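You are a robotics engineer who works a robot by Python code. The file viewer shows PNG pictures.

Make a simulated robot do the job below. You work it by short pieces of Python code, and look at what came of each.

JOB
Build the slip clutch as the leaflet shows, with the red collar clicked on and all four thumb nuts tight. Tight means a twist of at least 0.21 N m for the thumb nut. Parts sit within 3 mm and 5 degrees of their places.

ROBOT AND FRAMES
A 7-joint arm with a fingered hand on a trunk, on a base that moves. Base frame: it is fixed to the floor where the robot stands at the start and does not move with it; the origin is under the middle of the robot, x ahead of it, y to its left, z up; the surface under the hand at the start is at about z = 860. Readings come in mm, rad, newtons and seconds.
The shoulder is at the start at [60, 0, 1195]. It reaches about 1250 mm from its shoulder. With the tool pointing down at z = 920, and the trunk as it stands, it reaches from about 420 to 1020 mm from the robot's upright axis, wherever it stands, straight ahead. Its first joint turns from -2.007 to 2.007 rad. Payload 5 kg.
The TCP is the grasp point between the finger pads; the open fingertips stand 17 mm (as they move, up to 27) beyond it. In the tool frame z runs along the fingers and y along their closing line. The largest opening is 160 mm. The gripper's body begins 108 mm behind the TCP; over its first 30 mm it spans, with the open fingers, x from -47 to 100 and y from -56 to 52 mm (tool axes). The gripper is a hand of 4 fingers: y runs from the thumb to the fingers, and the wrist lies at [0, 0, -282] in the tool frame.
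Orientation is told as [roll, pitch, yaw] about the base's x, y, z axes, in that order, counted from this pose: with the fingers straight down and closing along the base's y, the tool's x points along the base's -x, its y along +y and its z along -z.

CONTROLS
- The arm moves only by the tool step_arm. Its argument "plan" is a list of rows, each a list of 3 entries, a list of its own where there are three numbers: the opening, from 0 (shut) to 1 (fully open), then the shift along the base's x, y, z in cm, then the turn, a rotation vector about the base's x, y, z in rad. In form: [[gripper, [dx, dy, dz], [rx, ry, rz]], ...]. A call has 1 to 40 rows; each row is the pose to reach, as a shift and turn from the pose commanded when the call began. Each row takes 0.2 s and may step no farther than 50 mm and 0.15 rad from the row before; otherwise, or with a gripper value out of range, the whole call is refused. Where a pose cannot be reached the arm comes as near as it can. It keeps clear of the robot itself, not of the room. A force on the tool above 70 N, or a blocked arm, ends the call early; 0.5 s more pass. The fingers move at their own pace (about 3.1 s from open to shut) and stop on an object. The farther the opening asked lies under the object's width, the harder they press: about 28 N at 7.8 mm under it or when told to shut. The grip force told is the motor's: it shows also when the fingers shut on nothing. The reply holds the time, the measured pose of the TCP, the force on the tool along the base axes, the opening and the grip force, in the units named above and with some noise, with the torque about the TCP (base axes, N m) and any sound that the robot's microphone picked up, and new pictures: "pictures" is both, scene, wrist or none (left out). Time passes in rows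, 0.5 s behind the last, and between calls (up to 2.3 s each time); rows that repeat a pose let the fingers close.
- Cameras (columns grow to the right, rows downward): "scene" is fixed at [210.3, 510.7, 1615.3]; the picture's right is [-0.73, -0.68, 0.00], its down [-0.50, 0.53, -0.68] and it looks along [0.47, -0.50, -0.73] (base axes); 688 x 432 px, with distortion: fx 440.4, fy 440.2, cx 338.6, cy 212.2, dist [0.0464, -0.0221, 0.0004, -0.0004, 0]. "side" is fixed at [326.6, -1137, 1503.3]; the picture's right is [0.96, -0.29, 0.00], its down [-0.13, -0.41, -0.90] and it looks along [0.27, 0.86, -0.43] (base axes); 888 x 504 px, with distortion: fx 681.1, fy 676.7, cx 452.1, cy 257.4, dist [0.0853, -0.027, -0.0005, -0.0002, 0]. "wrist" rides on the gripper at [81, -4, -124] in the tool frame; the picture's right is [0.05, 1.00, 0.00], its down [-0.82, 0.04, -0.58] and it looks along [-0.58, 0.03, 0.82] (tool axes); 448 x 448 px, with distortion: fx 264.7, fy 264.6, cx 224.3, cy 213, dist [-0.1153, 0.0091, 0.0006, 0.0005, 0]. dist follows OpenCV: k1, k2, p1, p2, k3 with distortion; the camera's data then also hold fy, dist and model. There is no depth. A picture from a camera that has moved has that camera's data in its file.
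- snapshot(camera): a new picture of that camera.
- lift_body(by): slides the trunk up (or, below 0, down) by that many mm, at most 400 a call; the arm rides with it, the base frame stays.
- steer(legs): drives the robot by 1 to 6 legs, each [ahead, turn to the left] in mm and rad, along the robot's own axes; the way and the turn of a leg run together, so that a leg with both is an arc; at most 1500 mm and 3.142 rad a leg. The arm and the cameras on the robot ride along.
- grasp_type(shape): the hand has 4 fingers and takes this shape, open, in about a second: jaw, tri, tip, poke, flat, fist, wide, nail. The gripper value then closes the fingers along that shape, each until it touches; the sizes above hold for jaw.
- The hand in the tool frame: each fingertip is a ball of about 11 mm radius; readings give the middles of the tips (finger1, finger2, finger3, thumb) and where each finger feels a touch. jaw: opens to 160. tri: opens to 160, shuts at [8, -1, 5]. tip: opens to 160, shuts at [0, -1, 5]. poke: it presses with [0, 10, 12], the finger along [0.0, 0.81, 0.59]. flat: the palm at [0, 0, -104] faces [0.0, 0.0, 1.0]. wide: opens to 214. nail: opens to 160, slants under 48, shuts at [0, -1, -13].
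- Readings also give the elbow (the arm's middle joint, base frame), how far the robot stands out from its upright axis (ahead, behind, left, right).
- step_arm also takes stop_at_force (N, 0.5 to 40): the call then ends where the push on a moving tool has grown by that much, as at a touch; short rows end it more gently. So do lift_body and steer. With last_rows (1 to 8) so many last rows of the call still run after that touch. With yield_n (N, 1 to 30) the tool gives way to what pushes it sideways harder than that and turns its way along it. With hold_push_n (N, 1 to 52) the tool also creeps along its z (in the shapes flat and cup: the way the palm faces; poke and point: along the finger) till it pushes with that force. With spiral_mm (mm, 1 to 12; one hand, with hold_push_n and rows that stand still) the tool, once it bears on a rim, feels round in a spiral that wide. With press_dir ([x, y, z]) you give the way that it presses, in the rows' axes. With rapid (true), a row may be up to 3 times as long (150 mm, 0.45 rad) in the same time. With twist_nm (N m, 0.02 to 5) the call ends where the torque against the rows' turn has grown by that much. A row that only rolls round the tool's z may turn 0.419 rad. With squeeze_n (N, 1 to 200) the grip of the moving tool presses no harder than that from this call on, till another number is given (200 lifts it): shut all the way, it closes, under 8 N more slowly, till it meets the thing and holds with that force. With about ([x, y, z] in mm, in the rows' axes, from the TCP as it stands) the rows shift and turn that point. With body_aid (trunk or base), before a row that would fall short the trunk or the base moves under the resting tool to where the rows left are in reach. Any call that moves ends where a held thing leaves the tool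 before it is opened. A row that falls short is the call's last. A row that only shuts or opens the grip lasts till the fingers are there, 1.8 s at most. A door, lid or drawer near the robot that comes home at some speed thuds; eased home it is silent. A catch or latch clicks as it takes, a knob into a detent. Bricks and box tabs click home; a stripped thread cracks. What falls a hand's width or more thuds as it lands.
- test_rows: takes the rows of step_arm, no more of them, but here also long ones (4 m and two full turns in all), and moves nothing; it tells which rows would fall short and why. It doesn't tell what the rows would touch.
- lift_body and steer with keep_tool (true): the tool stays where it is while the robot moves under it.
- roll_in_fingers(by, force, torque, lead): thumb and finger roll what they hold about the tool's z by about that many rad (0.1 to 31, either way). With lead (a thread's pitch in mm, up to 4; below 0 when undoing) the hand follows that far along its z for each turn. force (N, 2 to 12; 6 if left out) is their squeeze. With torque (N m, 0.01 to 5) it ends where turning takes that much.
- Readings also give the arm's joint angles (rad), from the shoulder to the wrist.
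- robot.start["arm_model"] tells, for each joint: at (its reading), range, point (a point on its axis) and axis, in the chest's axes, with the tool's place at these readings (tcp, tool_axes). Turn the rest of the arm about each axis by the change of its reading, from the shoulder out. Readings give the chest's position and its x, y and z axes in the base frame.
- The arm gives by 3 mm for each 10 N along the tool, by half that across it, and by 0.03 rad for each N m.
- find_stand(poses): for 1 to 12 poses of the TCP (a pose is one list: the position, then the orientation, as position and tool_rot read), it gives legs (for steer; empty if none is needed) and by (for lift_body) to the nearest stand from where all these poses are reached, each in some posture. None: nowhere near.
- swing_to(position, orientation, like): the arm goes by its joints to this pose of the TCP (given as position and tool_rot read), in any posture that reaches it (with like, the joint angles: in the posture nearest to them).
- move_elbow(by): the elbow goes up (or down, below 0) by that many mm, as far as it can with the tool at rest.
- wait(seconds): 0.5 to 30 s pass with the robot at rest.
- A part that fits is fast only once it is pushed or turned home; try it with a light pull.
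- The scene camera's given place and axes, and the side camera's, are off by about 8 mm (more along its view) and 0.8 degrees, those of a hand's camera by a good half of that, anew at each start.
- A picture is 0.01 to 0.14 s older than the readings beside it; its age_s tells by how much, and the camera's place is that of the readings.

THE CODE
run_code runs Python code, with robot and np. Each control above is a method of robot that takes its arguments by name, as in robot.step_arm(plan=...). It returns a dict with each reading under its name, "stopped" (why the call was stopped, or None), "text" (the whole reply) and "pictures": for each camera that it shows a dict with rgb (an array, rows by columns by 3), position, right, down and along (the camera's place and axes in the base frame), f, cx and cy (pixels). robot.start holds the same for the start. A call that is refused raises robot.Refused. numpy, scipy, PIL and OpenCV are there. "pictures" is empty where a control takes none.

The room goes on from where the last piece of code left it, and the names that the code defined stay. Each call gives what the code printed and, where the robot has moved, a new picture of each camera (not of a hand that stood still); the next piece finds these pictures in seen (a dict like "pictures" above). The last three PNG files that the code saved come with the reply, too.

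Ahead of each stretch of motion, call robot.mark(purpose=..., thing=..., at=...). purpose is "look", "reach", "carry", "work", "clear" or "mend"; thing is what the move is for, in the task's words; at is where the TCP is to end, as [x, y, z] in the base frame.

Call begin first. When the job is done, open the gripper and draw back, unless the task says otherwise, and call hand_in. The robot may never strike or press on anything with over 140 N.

Request:
begin()

```text
The code runs in /workdir/runs/start0.
time_s: 0.0
position: [680.7, 195.0, 1173.0]
tool_rot: [0.0, -0.001, -0.001]
wrist_force: [-0.9, 0.5, 0.2]
wrist_torque: [-0.03, -0.01, 0.01]
grip_width: 159.8
gripper_force: 0.0
shape: jaw
fingertips: [[30.0, 90.2, 6.8], [-0.6, 90.3, 6.3], [-29.4, 90.6, 7.3], [0.0, -91.7, 3.7]]
joint angles: [0.012, 0.41, 0.414, 1.695, -0.183, 1.075, -1.114]
elbow: [295.3, 15.7, 1635.3]
trunk travel left (down, up): [-550.0, 440.0]
robot x, y, heading: [-0.3, -1.0, 0.004]
stands out: [745.0, 310.0, 350.0, 350.0]
chest position: [0.9, -1.2, 1194.6]
chest axes: [[1.0, 0.0, -0.0001], [0.0, 1.0, -0.0001], [0.0001, 0.0001, 1.0]]
at 0 s; pictures: scene, wrist, side
```

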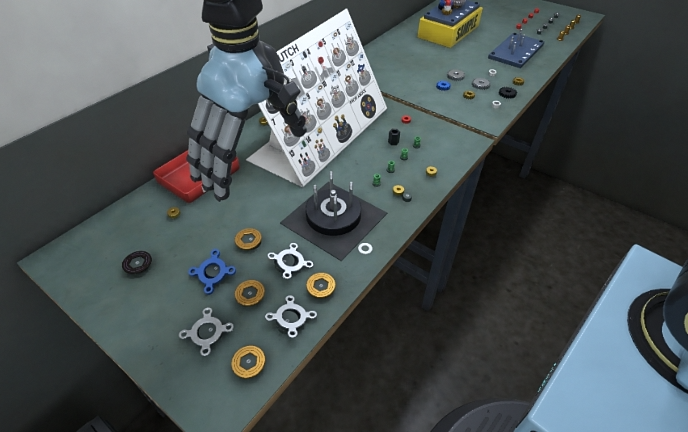

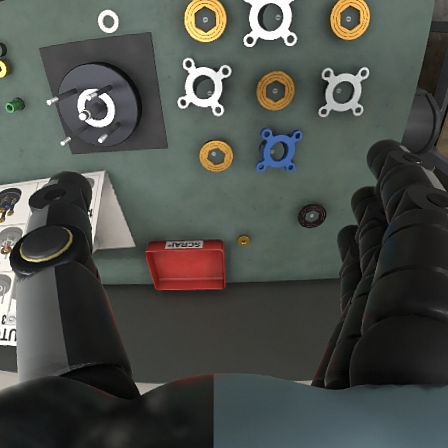

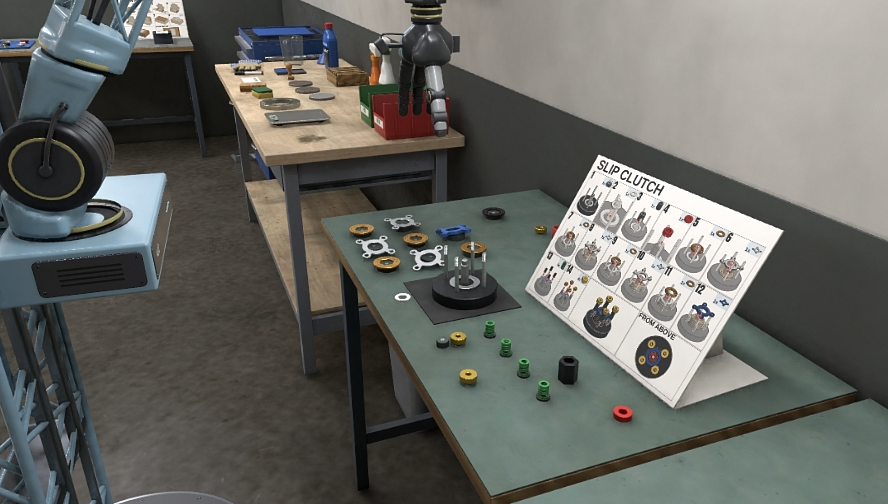

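```python
import cv2, numpy as np, os
from PIL import Image
print(robot.start.keys())
for k,v in robot.start.items():
    if k not in('pictures',): print(k,':',v)
P=robot.start['pictures']
for c in P:
    print(c,{k:v for k,v in P[c].items() if k!='rgb'})
def crop(img,x0,y0,x1,y1,s,name):
    im=cv2.resize(img[y0:y1,x0:x1],None,fx=s,fy=s,interpolation=cv2.INTER_CUBIC)
    Image.fromarray(im).save(name)
crop(P['side']['rgb'],515,145,790,415,4,'a.png')
crop(P['scene']['rgb'],240,0,450,220,5,'b.png')
print(os.getcwd(), os.listdir('.'))
```

```text
dict_keys(['stopped', 'text', 'time_s', 'position', 'tool_rot', 'wrist_force', 'wrist_torque', 'grip_width', 'gripper_force', 'shape', 'fingertips', 'joint angles', 'elbow', 'trunk travel left (down, up)', 'robot x, y, heading', 'stands out', 'chest position', 'chest axes', 'pictures', 'arm_model'])
stopped : None
text : time_s: 0.0
position: [680.7, 195.0, 1173.0]
tool_rot: [0.0, -0.001, -0.001]
wrist_force: [-0.9, 0.5, 0.2]
wrist_torque: [-0.03, -0.01, 0.01]
grip_width: 159.8
gripper_force: 0.0
shape: jaw
fingertips: [[30.0, 90.2, 6.8], [-0.6, 90.3, 6.3], [-29.4, 90.6, 7.3], [0.0, -91.7, 3.7]]
joint angles: [0.012, 0.41, 0.414, 1.695, -0.183, 1.075, -1.114]
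elbow: [295.3, 15.7, 1635.3]
trunk travel left (down, up): [-550.0, 440.0]
robot x, y, heading: [-0.3, -1.0, 0.004]
stands out: [745.0, 310.0, 350.0, 350.0]
chest position: [0.9, -1.2, 1194.6]
chest axes: [[1.0, 0.0, -0.0001], [0.0, 1.0, -0.0001], [0.0001, 0.0001, 1.0]]
time_s : 0.0
position : [680.7, 195.0, 1173.0]
tool_rot : [0.0, -0.001, -0.001]
wrist_force : [-0.9, 0.5, 0.2]
wrist_torque : [-0.03, -0.01, 0.01]
grip_width : 159.8
gripper_force : 0.0
shape : jaw
fingertips : [[30.0, 90.2, 6.8], [-0.6, 90.3, 6.3], [-29.4, 90.6, 7.3], [0.0, -91.7, 3.7]]
joint angles : [0.012, 0.41, 0.414, 1.695, -0.183, 1.075, -1.114]
elbow : [295.3, 15.7, 1635.3]
trunk travel left (down, up) : [-550.0, 440.0]
robot x, y, heading : [-0.3, -1.0, 0.004]
stands out : [745.0, 310.0, 350.0, 350.0]
chest position : [0.9, -1.2, 1194.6]
chest axes : [[1.0, 0.0, -0.0001], [0.0, 1.0, -0.0001], [0.0001, 0.0001, 1.0]]
arm_model : {'at': [0.01222, 0.41015, 0.41294, 1.69419, -0.18274, 1.07565, -1.11335], 'range': [[-1.95477, 1.95477], [-0.31416, 2.70526], [-2.56563, 2.56563], [0.03491, 2.56563], [-2.86234, 2.86234], [-2.00713, 2.00713], [-3.00197, 3.00197]], 'point': [[59.9, -0.1, -99.9], [59.9, -0.1, 0.1], [119.6, -0.9, 137.4], [295.4, 14.3, 442.1], [433.4, 73.5, 409.4], [680.7, 195.3, 260.5], [680.7, 195.3, 190.5]], 'axis': [[0.0001, 0.0001, -1.0], [0.0122, 0.9999, 0.0001], [0.3986, -0.005, 0.9171], [-0.3569, 0.9203, 0.1601], [0.7894, 0.3888, -0.4751], [-0.4417, 0.8972, 0.0002], [0.0, 0.0002, -1.0]], 'slides': [False, False, False, False, False, False, False], 'tcp': [680.7, 195.3, -21.2], 'tool_axes': [[-1.0, -0.0001, 0.0], [-0.0001, 1.0, 0.0002], [0.0, 0.0002, -1.0]]}
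scene {'position': array([ 210.3,  510.7, 1615.3]), 'right': array([-0.7322, -0.681 ,  0.    ]), 'down': array([-0.4973,  0.5347, -0.6832]), 'along': array([ 0.4653, -0.5003, -0.7302]), 'f': 440.4, 'cx': 338.6, 'cy': 212.2, 'fy': 440.2, 'dist': array([ 0.0464, -0.0221,  0.0004, -0.0004,  0.    ]), 'model': 'radial', 'age_s': 0.119}
wrist {'position': array([ 599.3,  192. , 1298.8]), 'right': array([-5.080e-02,  9.988e-01, -9.000e-04]), 'down': array([0.8158, 0.042 , 0.5768]), 'along': array([ 0.5761,  0.0285, -0.8169]), 'f': 264.7, 'cx': 224.3, 'cy': 213.0, 'fy': 264.6, 'dist': array([-0.1153,  0.0091,  0.0006,  0.0005,  0.    ]), 'model': 'radial', 'age_s': 0.101}
side {'position': array([  326.6, -1137. ,  1503.3]), 'right': array([ 0.956 , -0.2933,  0.    ]), 'down': array([-0.1253, -0.4083, -0.9042]), 'along': array([ 0.2652,  0.8645, -0.4271]), 'f': 681.1, 'cx': 452.1, 'cy': 257.4, 'fy': 676.7, 'dist': array([ 0.0853, -0.027 , -0.0005, -0.0002,  0.    ]), 'model': 'radial', 'age_s': 0.105}
/workdir/runs/start0 ['now.json', '.link', '.new', 'a.png', '.mark', '.shown', 'printed.txt', 'pics', 'b.png']
at 0 s; pictures: a.png, b.png
```

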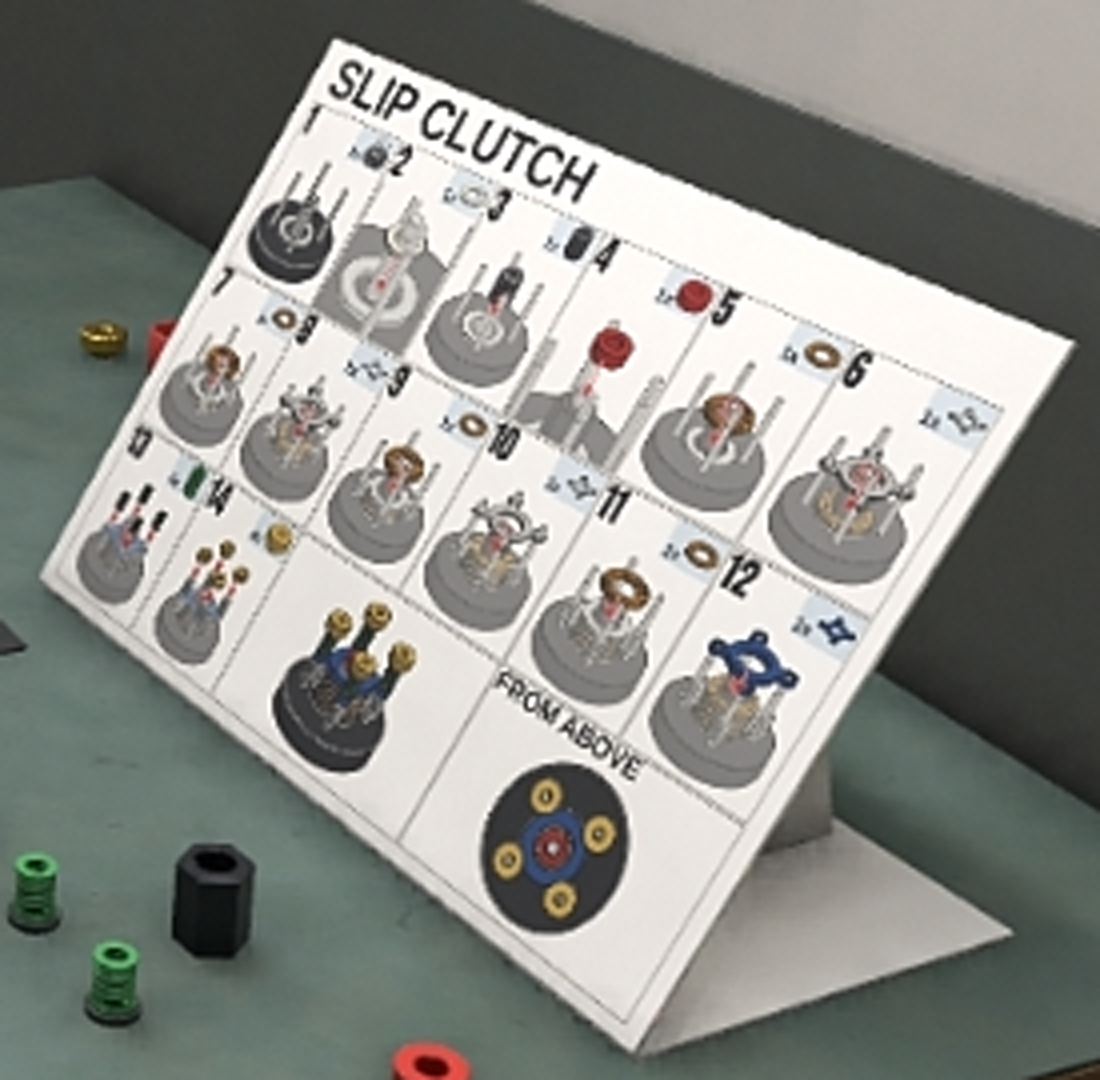

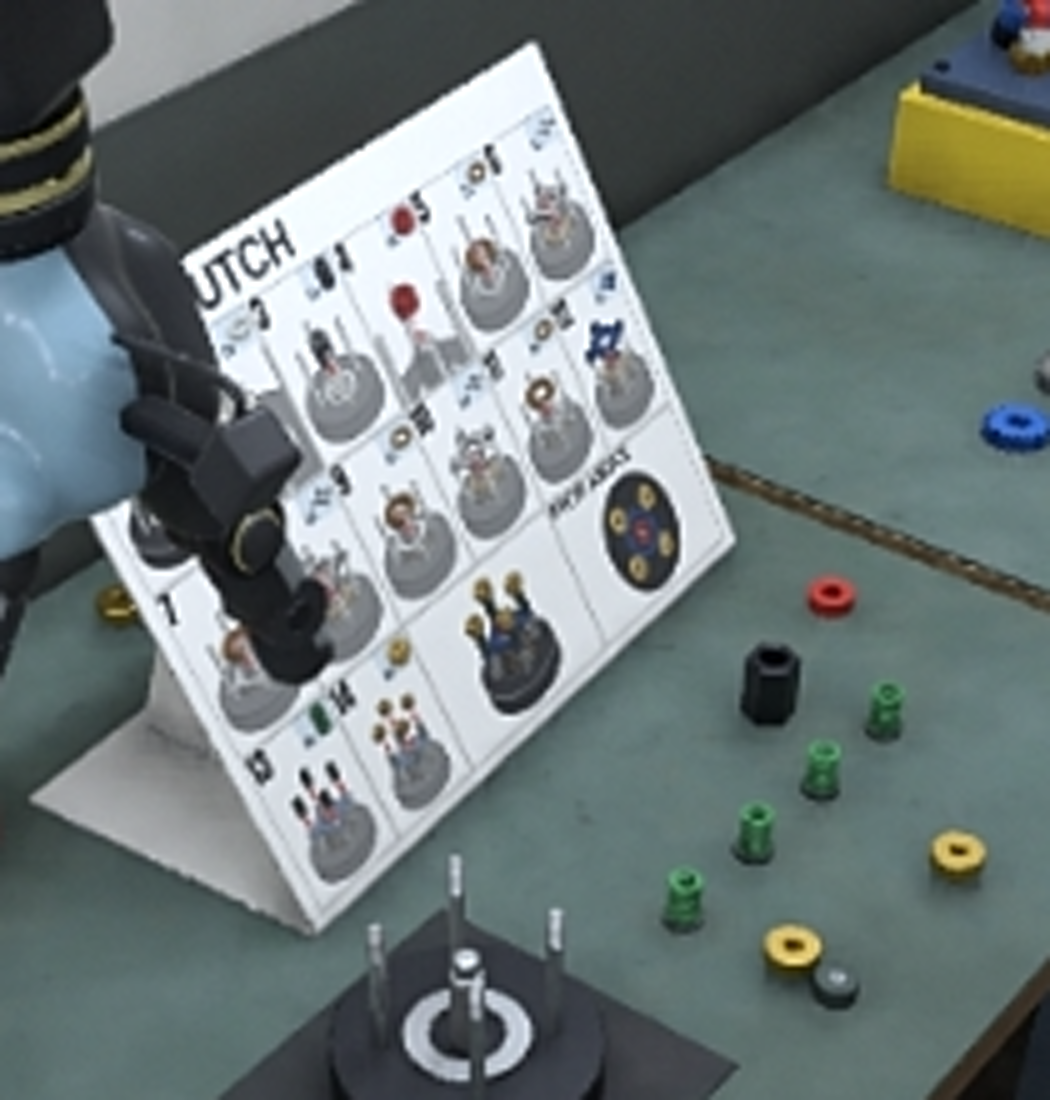

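```python
def snap(cam,n=1):
    ims=[]
    for i in range(n):
        r=robot.snapshot(camera=cam); p=r['pictures'][cam]; ims.append(p['rgb'].astype(np.float32))
    p=dict(p); p['rgb']=np.clip(np.mean(ims,0)+.5,0,255).astype(np.uint8); p['f32']=np.mean(ims,0)
    return p
S0={c:snap(c,6) for c in ('scene','side','wrist')}
def crop(img,x0,y0,x1,y1,s,name):
    im=cv2.resize(img[y0:y1,x0:x1],None,fx=s,fy=s,interpolation=cv2.INTER_LANCZOS4)
    Image.fromarray(im).save(name)
crop(S0['side']['rgb'],330,195,650,435,4,'a.png')
crop(S0['scene']['rgb'],110,100,450,390,4,'b.png')
crop(S0['wrist']['rgb'],0,0,448,320,3,'c.png')
```

```text
at 0 s; pictures: a.png, b.png, c.png
```

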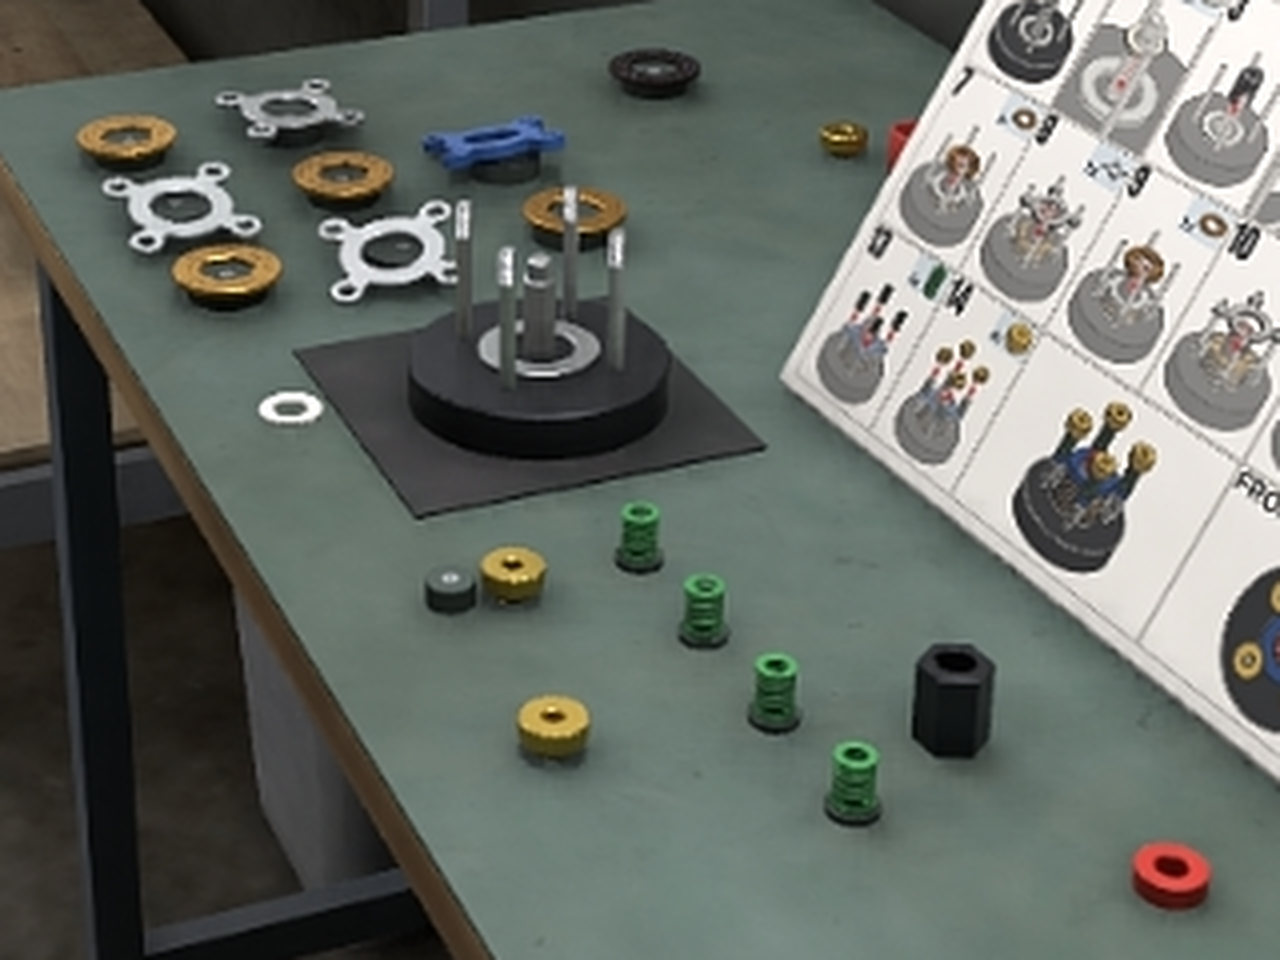

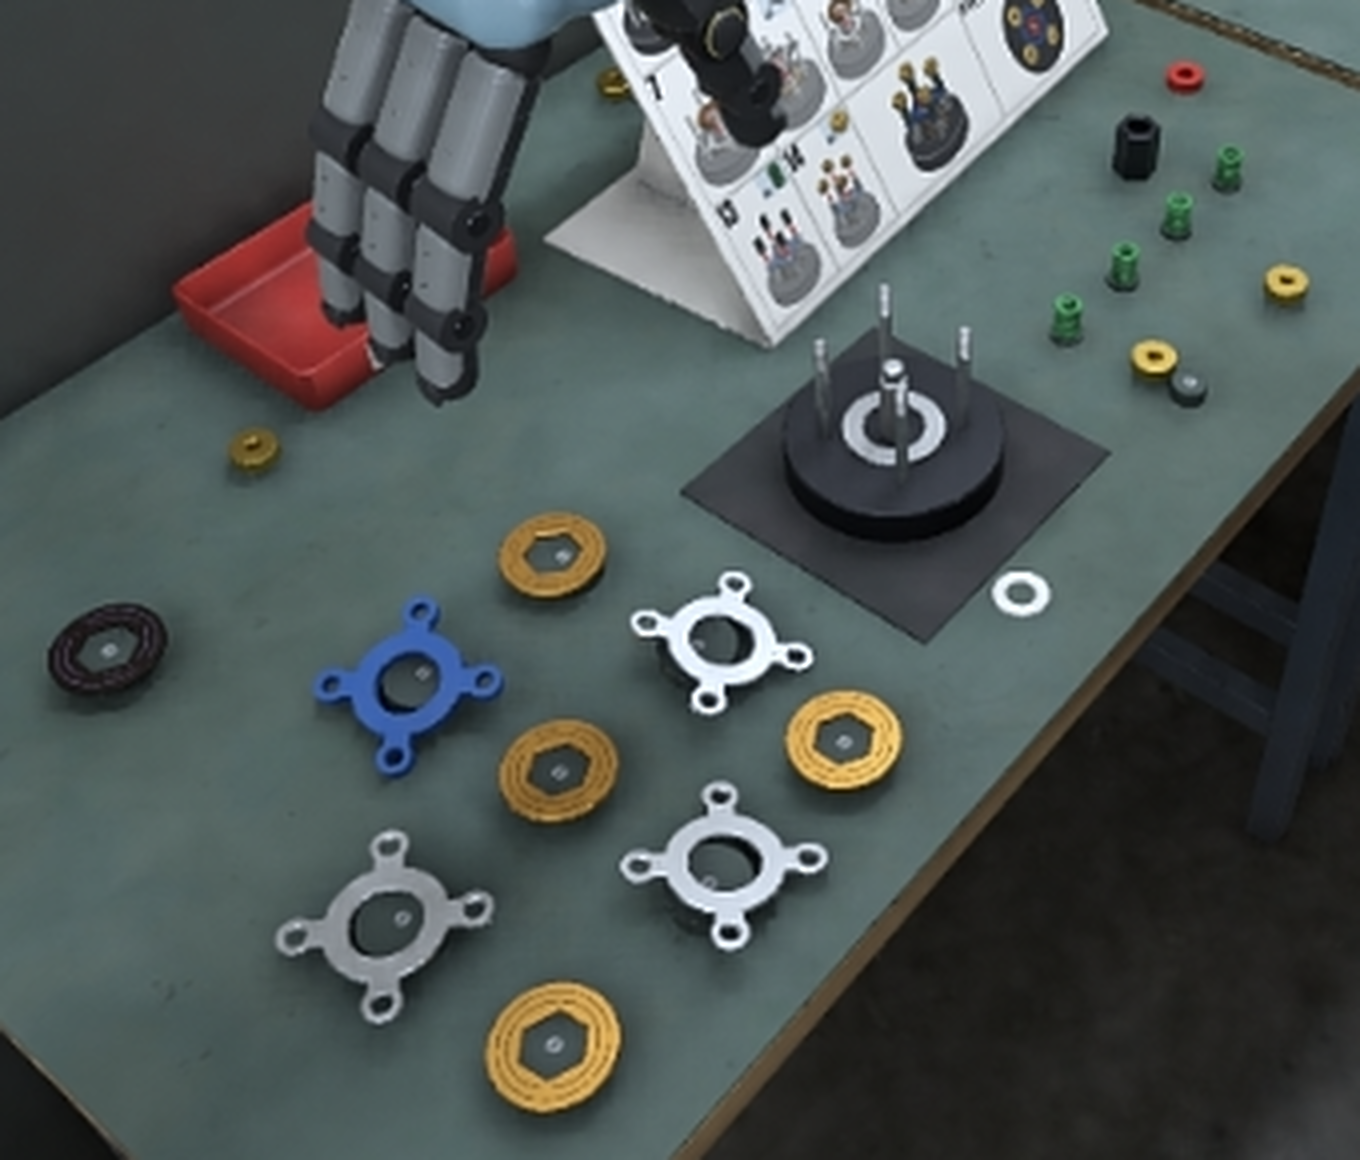

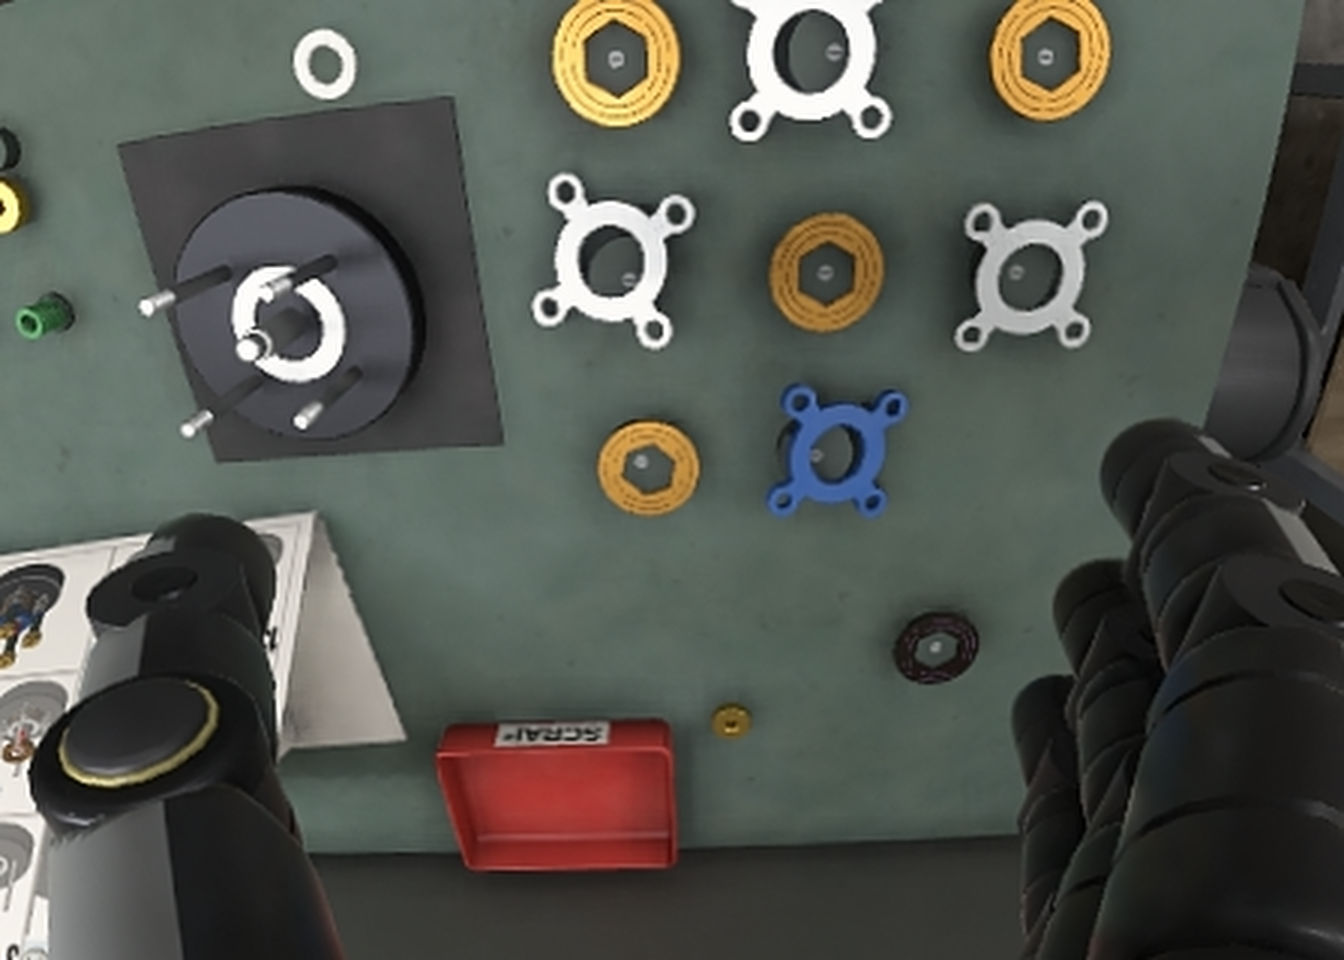

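```python
S0={c:snap(c,12) for c in ('scene','side','wrist')}
def rect(img,src,W,H,name):
    M=cv2.getPerspectiveTransform(np.float32(src),np.float32([[0,0],[W,0],[W,H],[0,H]]))
    im=cv2.warpPerspective(img,M,(W,H),flags=cv2.INTER_LANCZOS4)
    Image.fromarray(im).save(name); return im
rect(S0['side']['rgb'],[[598,154.5],[783.5,230.5],[674.5,408.5],[525,289.5]],1500,1100,'a.png')
crop(S0['scene']['rgb'],400,0,620,130,6,'b.png')
crop(S0['scene']['rgb'],140,90,300,230,7,'c.png')
```

```text
at 0 s; pictures: a.png, b.png, c.png
```

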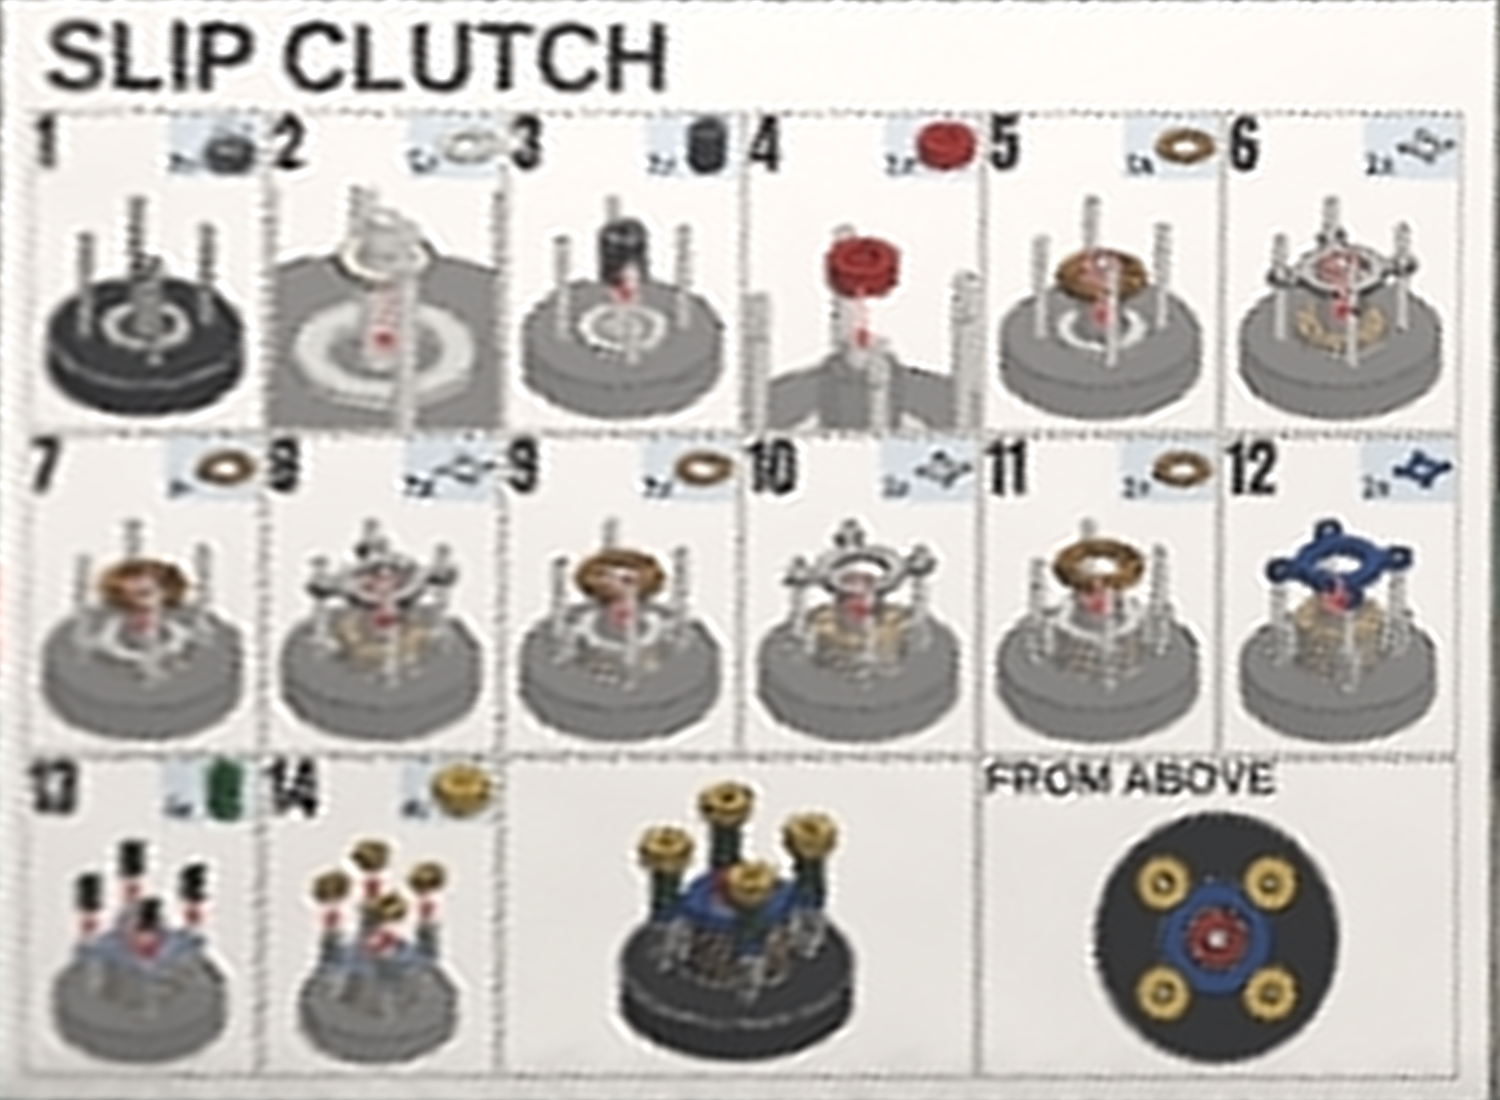

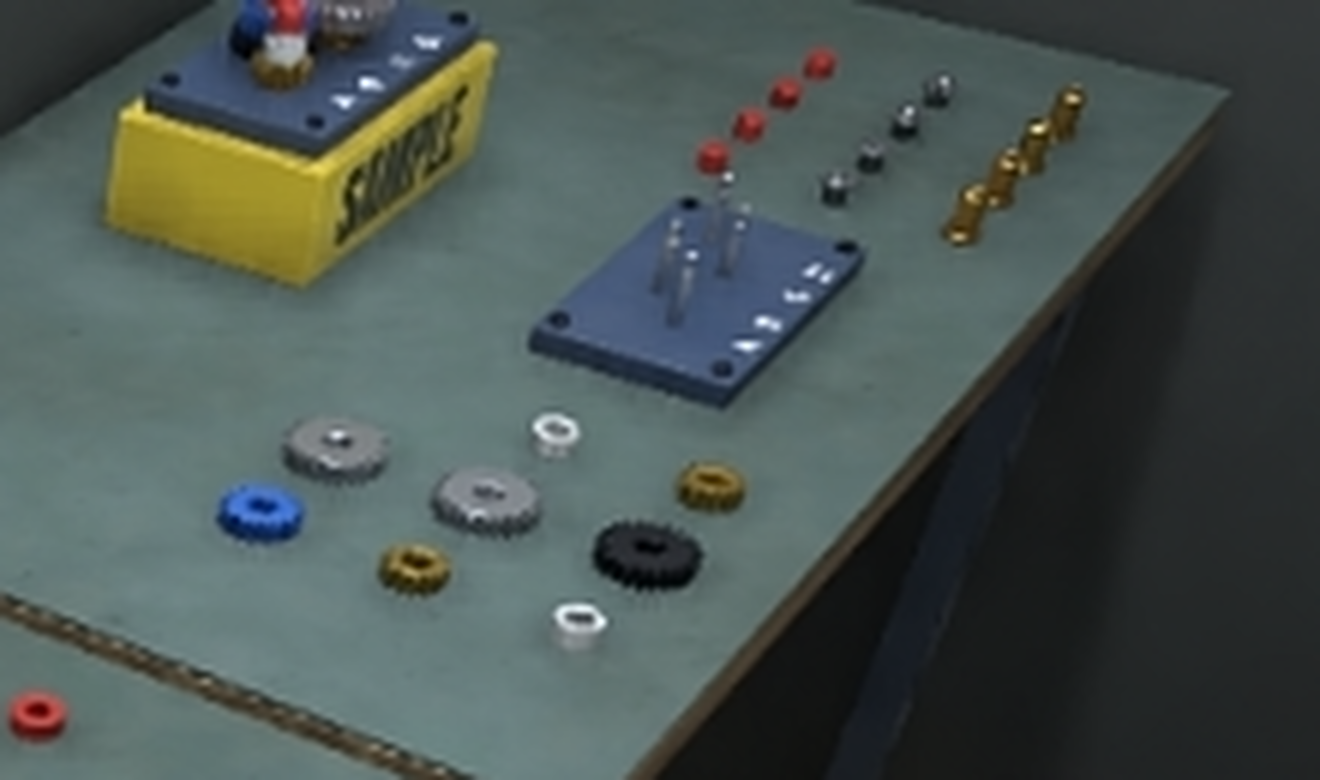

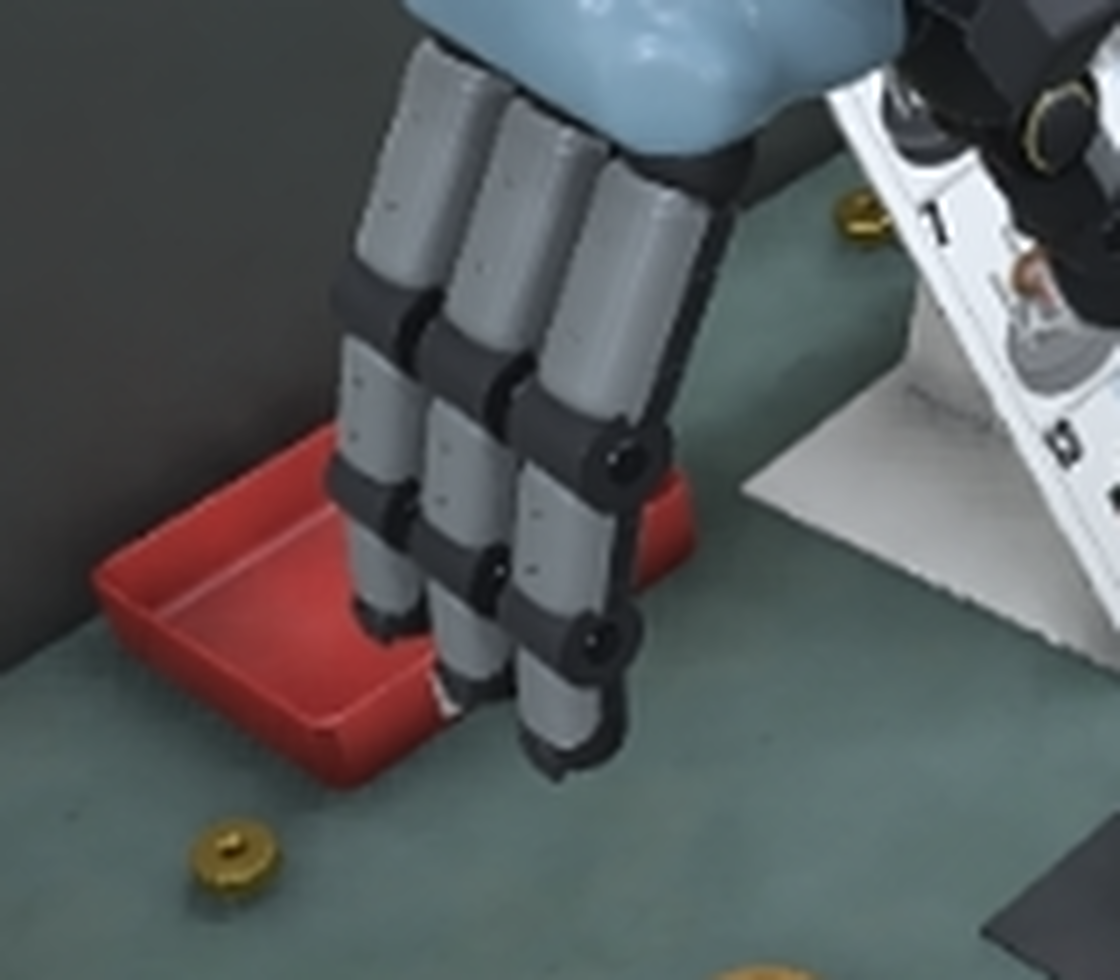

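```python
from scipy.spatial.transform import Rotation as Rot
from scipy.optimize import least_squares
np.set_printoptions(precision=2,suppress=True,linewidth=160)
def camR(p):
    R=np.array([p['right'],p['down'],p['along']],float)
    U,_,Vt=np.linalg.svd(R); return U@Vt
class Cam:
    def __init__(s,p,d=None):
        s.R=camR(p); s.C=np.array(p['position'],float); s.f=p['f']; s.fy=p.get('fy',p['f']); s.cx=p['cx']; s.cy=p['cy']; s.dist=np.array(p['dist'],float)
        if d is not None:   # correction in camera axes
            s.C=s.C+s.R.T@np.array(d[:3]); s.R=Rot.from_rotvec(d[3:6]).as_matrix()@s.R
    def proj(s,X):
        X=np.asarray(X,float); q=(X-s.C)@s.R.T
        x=q[...,0]/q[...,2]; y=q[...,1]/q[...,2]; r2=x*x+y*y
        k1,k2,p1,p2,k3=s.dist; g=1+k1*r2+k2*r2*r2+k3*r2**3
        xd=x*g+2*p1*x*y+p2*(r2+2*x*x); yd=y*g+p1*(r2+2*y*y)+2*p2*x*y
        return np.stack([s.f*xd+s.cx,s.fy*yd+s.cy],-1)
    def ray(s,uv):
        uv=np.asarray(uv,float); xd=(uv[...,0]-s.cx)/s.f; yd=(uv[...,1]-s.cy)/s.fy
        x=xd.copy() if hasattr(xd,'copy') else xd; y=yd.copy() if hasattr(yd,'copy') else yd
        k1,k2,p1,p2,k3=s.dist
        for i in range(30):
            r2=x*x+y*y; g=1+k1*r2+k2*r2*r2
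            x=(xd-2*p1*x*y-p2*(r2+2*x*x))/g; y=(yd-p1*(r2+2*y*y)-2*p2*x*y)/g
        d=np.stack([x,y,np.ones_like(x)],-1)@s.R
        return d/np.linalg.norm(d,axis=-1,keepdims=True)
    def onz(s,uv,z):
        d=s.ray(uv); t=(z-s.C[2])/d[...,2]
        return s.C+d*np.asarray(t)[...,None]
def unc(pts,x0,y0,s): return {k:np.array([x0+(v[0]+.5)/s-.5,y0+(v[1]+.5)/s-.5]) for k,v in pts.items()}
o_side=unc(dict(m1=(293,351),m2=(417,519),m3=(767,447),washer=(290,407),sA=(464,203),sB=(571,189),sC=(617,231),sD=(507,250),post=(539,259),
 d4=(127,134),d2=(344,172),d1=(575,209),d3=(227,269),dk=(655,67),p3=(290,108),p2=(181,207),p1=(391,251),pb=(495,135),n1=(513,565),n2=(554,715),n3=(843,133),rest=(451,578),
 g1=(640,512),g2=(704,584),g3=(775,664),g4=(855,753),hub=(955,661),collar=(1171,865)),330,195,4)
o_scene=unc(dict(m0=(680,492),m1=(923,643),m2=(1111,453),m3=(875,327),washer=(1021,593),sB=(820,343),sC=(884,288),sD=(964,330),sA=(901,385),post=(893,369),
 d1=(552,554),d2=(559,770),d3=(843,739),d4=(553,1045),dk=(108,649),pb=(408,684),p1=(721,640),p2=(724,863),p3=(385,924),n1=(1154,356),n2=(1286,282),n3=(254,447),rest=(1189,382),
 g1=(1068,303),g2=(1126,252),g3=(1180,201),g4=(1231,153),hub=(1138,125),collar=(1185,73)),110,100,4)
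o_wr=unc(dict(m2=(118,146),m1=(454,96),m0=(504,444),m3=(216,462),washer=(325,64),sD=(146,307),sA=(267,293),sB=(302,421),sC=(188,430),post=(249,348),
 d3=(616,59),d4=(1050,56),d2=(827,272),d1=(648,468),dk=(936,648),p2=(811,52),p1=(611,260),p3=(1030,276),pb=(838,453),n3=(731,721),g1=(30,322)),0,0,3)
# leaflet corners
o_side.update(L1=np.array([598,154.5]),L2=np.array([783.5,230.5]),L3=np.array([674.5,408.5]),L4=np.array([525,289.5]))
o_scene.update(unc(dict(L2=(534,41),L3=(736,541),L4=(313,936)),240,0,5))
obs={'side':o_side,'scene':o_scene,'wrist':o_wr}
names=sorted(k for k in set(sum([list(o) for o in obs.values()],[])) if sum(k in o for o in obs.values())>=2)
def tri(cams,uvs):
    A=np.zeros((3,3));b=np.zeros(3)
    for c,uv in zip(cams,uvs):
        d=c.ray(uv);M=np.eye(3)-np.outer(d,d);A+=M;b+=M@c.C
    return np.linalg.solve(A,b)
cn=list(obs)
X0=np.array([tri([Cam(S0[c]) for c in cn if k in obs[c]],[obs[c][k] for c in cn if k in obs[c]]) for k in names])
def res(x):
    r=[]
    X=x[18:].reshape(-1,3)
    for i,c in enumerate(cn):
        d=x[6*i:6*i+6]; cam=Cam(S0[c],d); sc=.55 if c=='wrist' else 1
        r+=list(d[:3]/(5*sc))+list(d[3:]/(0.008*sc))
        for j,k in enumerate(names):
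            if k in obs[c]: r+=list((cam.proj(X[j])-obs[c][k])/.4)
    zs=[X[names.index(k),2] for k in ('m0','m1','m2','m3')]
    r+=list((np.array(zs)-np.mean(zs))/.3)
    zs=[X[names.index(k),2] for k in ('d1','d2','d3','d4','dk')]
    r+=list((np.array(zs)-np.mean(zs))/.5)
    zs=[X[names.index(k),2] for k in ('g1','g2','g3','g4')]
    r+=list((np.array(zs)-np.mean(zs))/.5)
    return np.array(r)
sol=least_squares(res,np.r_[np.zeros(18),X0.ravel()],loss='soft_l1')
D={c:sol.x[6*i:6*i+6] for i,c in enumerate(cn)}
for c in cn: print(c,D[c][:3],np.degrees(D[c][3:]))
X=dict(zip(names,sol.x[18:].reshape(-1,3)))
for k in names: print(k,X[k],[np.round(Cam(S0[c],D[c]).proj(X[k])-obs[c][k],1) for c in cn if k in obs[c]])
print('n4',Cam(S0['scene'],D['scene']).onz(unc(dict(a=(870,212)),140,90,7)['a'],872))
print('L1', Cam(S0['side'],D['side']).onz(o_side['L1'],X['L2'][2]))
```

```text
side [3.   1.24 1.89] [-0.11  0.11  0.1 ]
scene [ 1.19  3.09 -1.87] [-0.57 -0.09 -0.09]
wrist [-0.55  0.44 -0.58] [ 0.12  0.05 -0.28]
L2 [1035.77 -414.27 1122.22] [array([ 0., -0.]), array([0., 0.])]
L3 [ 887.73 -438.35  861.49] [array([-0.1,  0.1]), array([-0.2, -0.3])]
L4 [823.27 -18.96 859.68] [array([-0.,  0.]), array([-0., -0.])]
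collar [ 807.45 -427.59  866.54] [array([ 0., -0.]), array([0., 0.])]
d1 [782.19 185.68 871.31] [array([-0.1,  0. ]), array([ 0.2, -0.1]), array([0.1, 0.1])]
d2 [669.68 273.06 871.47] [array([-0.4,  0.2]), array([-0.1,  0.1]), array([-0.1,  0.2])]
d3 [579.09 164.5  871.41] [array([0.2, 0. ]), array([-0. ,  0.1]), array([ 0. , -0.1])]
d4 [560.98 365.12 871.46] [array([0.2, 0.3]), array([-0.3, -0. ]), array([-0.1, -0.3])]
dk [901.56 383.14 871.07] [array([-0.2, -0.3]), array([ 0. , -0.2]), array([0. , 0.1])]
g1 [ 697.35 -157.4   882.58] [array([-0.1, -0.1]), array([0.1, 0.3]), array([-0.1,  0.3])]
g2 [ 702.84 -221.89  882.61] [array([-0.1,  0. ]), array([-0.1, -0.2])]
g3 [ 708.5  -286.77  882.73] [array([-0. ,  0.1]), array([-0.1, -0. ])]
g4 [ 714.46 -351.9   882.81] [array([-0. ,  0.1]), array([-0.1,  0.1])]
hub [ 770.6  -320.73  894.42] [array([ 0.1, -0.1]), array([0.2, 0.2])]
m0 [775.55 100.29 858.11] [array([-0.2, -0. ]), array([-0.1, -0.1])]
m1 [596.19  85.72 858.16] [array([ 0.1, -0. ]), array([0.2, 0.5]), array([-0. ,  0.2])]
m2 [612.27 -94.69 858.01] [array([ 0.1, -0.2]), array([-0.3, -0.3]), array([-0.1, -0.3])]
m3 [790.77 -79.76 858.16] [array([0. , 0.2]), array([-0. , -0.2]), array([ 0.1, -0.1])]
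n1 [ 635.89 -166.39  871.17] [array([ 0.1, -0. ]), array([0.1, 0.1])]
n2 [ 617.36 -279.22  871.14] [array([-0.2,  0.1]), array([-0.2, -0.2])]
n3 [973.99 250.37 869.06] [array([ 0.1, -0.1]), array([0.2, 0.3]), array([0. , 0.1])]
p1 [669.52 163.37 870.87] [array([ 0.1, -0.2]), array([0.3, 0.3]), array([-0. ,  0.1])]
p2 [571.38 253.01 871.24] [array([ 0.1, -0.1]), array([-0. ,  0.1]), array([-0.1, -0. ])]
p3 [663.03 379.91 871.29] [array([-0.2, -0. ]), array([0.1, 0.1]), array([0. , 0.2])]
pb [766.02 292.86 874.87] [array([-0.8,  0.3]), array([-0.2, -0.3]), array([-0. ,  0.1])]
post [699.8   -1.16 935.66] [array([-0.3,  0.2]), array([ 0. , -0.3]), array([0.1, 0.1])]
rest [ 608.05 -164.92  868.59] [array([-0.,  0.]), array([-0., -0.])]
sA [669.94  24.09 959.15] [array([-0. , -0.1]), array([-0. ,  0.3]), array([-0.1,  0.1])]
sB [726.76  28.36 957.61] [array([ 0.2, -0.1]), array([-0., -0.]), array([ 0. , -0.2])]
sC [731.09 -27.79 958.91] [array([ 0.3, -0.1]), array([ 0.2, -0. ]), array([ 0.1, -0.1])]
sD [674.63 -32.81 958.73] [array([ 0.2, -0.1]), array([ 0.3, -0.1]), array([ 0.2, -0.1])]
washer [580.52  23.96 859.7 ] [array([0.2, 0. ]), array([-0. , -0.1]), array([ 0. , -0.1])]
n4 [1099.54 -132.36  872.  ]
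L1 [ 968.79    1.2  1122.22]
at 0 s; pictures: none, as the robot has not moved
```

```python
def ortho(p,cam,cx,cy,z,half,s,grid=10):
    # picture: up = +x, left = +y
    n=int(2*half*s); a=(np.arange(n)+.5)/s-half
    Y,Xx=np.meshgrid(cy-a,cx-a)
    uv=cam.proj(np.stack([Xx,Y,np.full_like(Xx,z)],-1)).astype(np.float32)
    im=cv2.remap(p['rgb'],uv[...,0],uv[...,1],cv2.INTER_CUBIC)
    if grid:
        for g in np.arange(-(half//grid)*grid,half+.1,grid):
            for h in np.arange(-(half//grid)*grid,half+.1,grid):
                cv2.circle(im,(int(round((g+half)*s-.5)),int(round((h+half)*s-.5))),1,(255,0,255) if (g or h) else (0,255,255),-1)
    return im
def tile(ims,nc,name):
    h=max(i.shape[0] for i in ims); w=max(i.shape[1] for i in ims); nr=-(-len(ims)//nc)
    T=np.zeros((nr*(h+4),nc*(w+4),3),np.uint8)
    for k,i in enumerate(ims): T[(k//nc)*(h+4):(k//nc)*(h+4)+i.shape[0],(k%nc)*(w+4):(k%nc)*(w+4)+i.shape[1]]=i
    Image.fromarray(T).save(name)
C0={c:Cam(S0[c],D[c]) for c in cn}
tile([ortho(S0[c],C0[c],*X[k],55,3.3) for k in ('d1','d2','d3','d4','p1','p2','p3','pb') for c in ('scene','wrist')],4,'a.png')
tile([ortho(S0[c],C0[c],*X[k],25,7,5) for c in ('scene','side') for k in ('washer','hub','collar','n1','n2','n3','g1','post')],4,'b.png')
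crop(S0['side']['rgb'],420,230,510,320,12,'c.png')
```

```text
at 0 s; pictures: a.png, b.png, c.png
```

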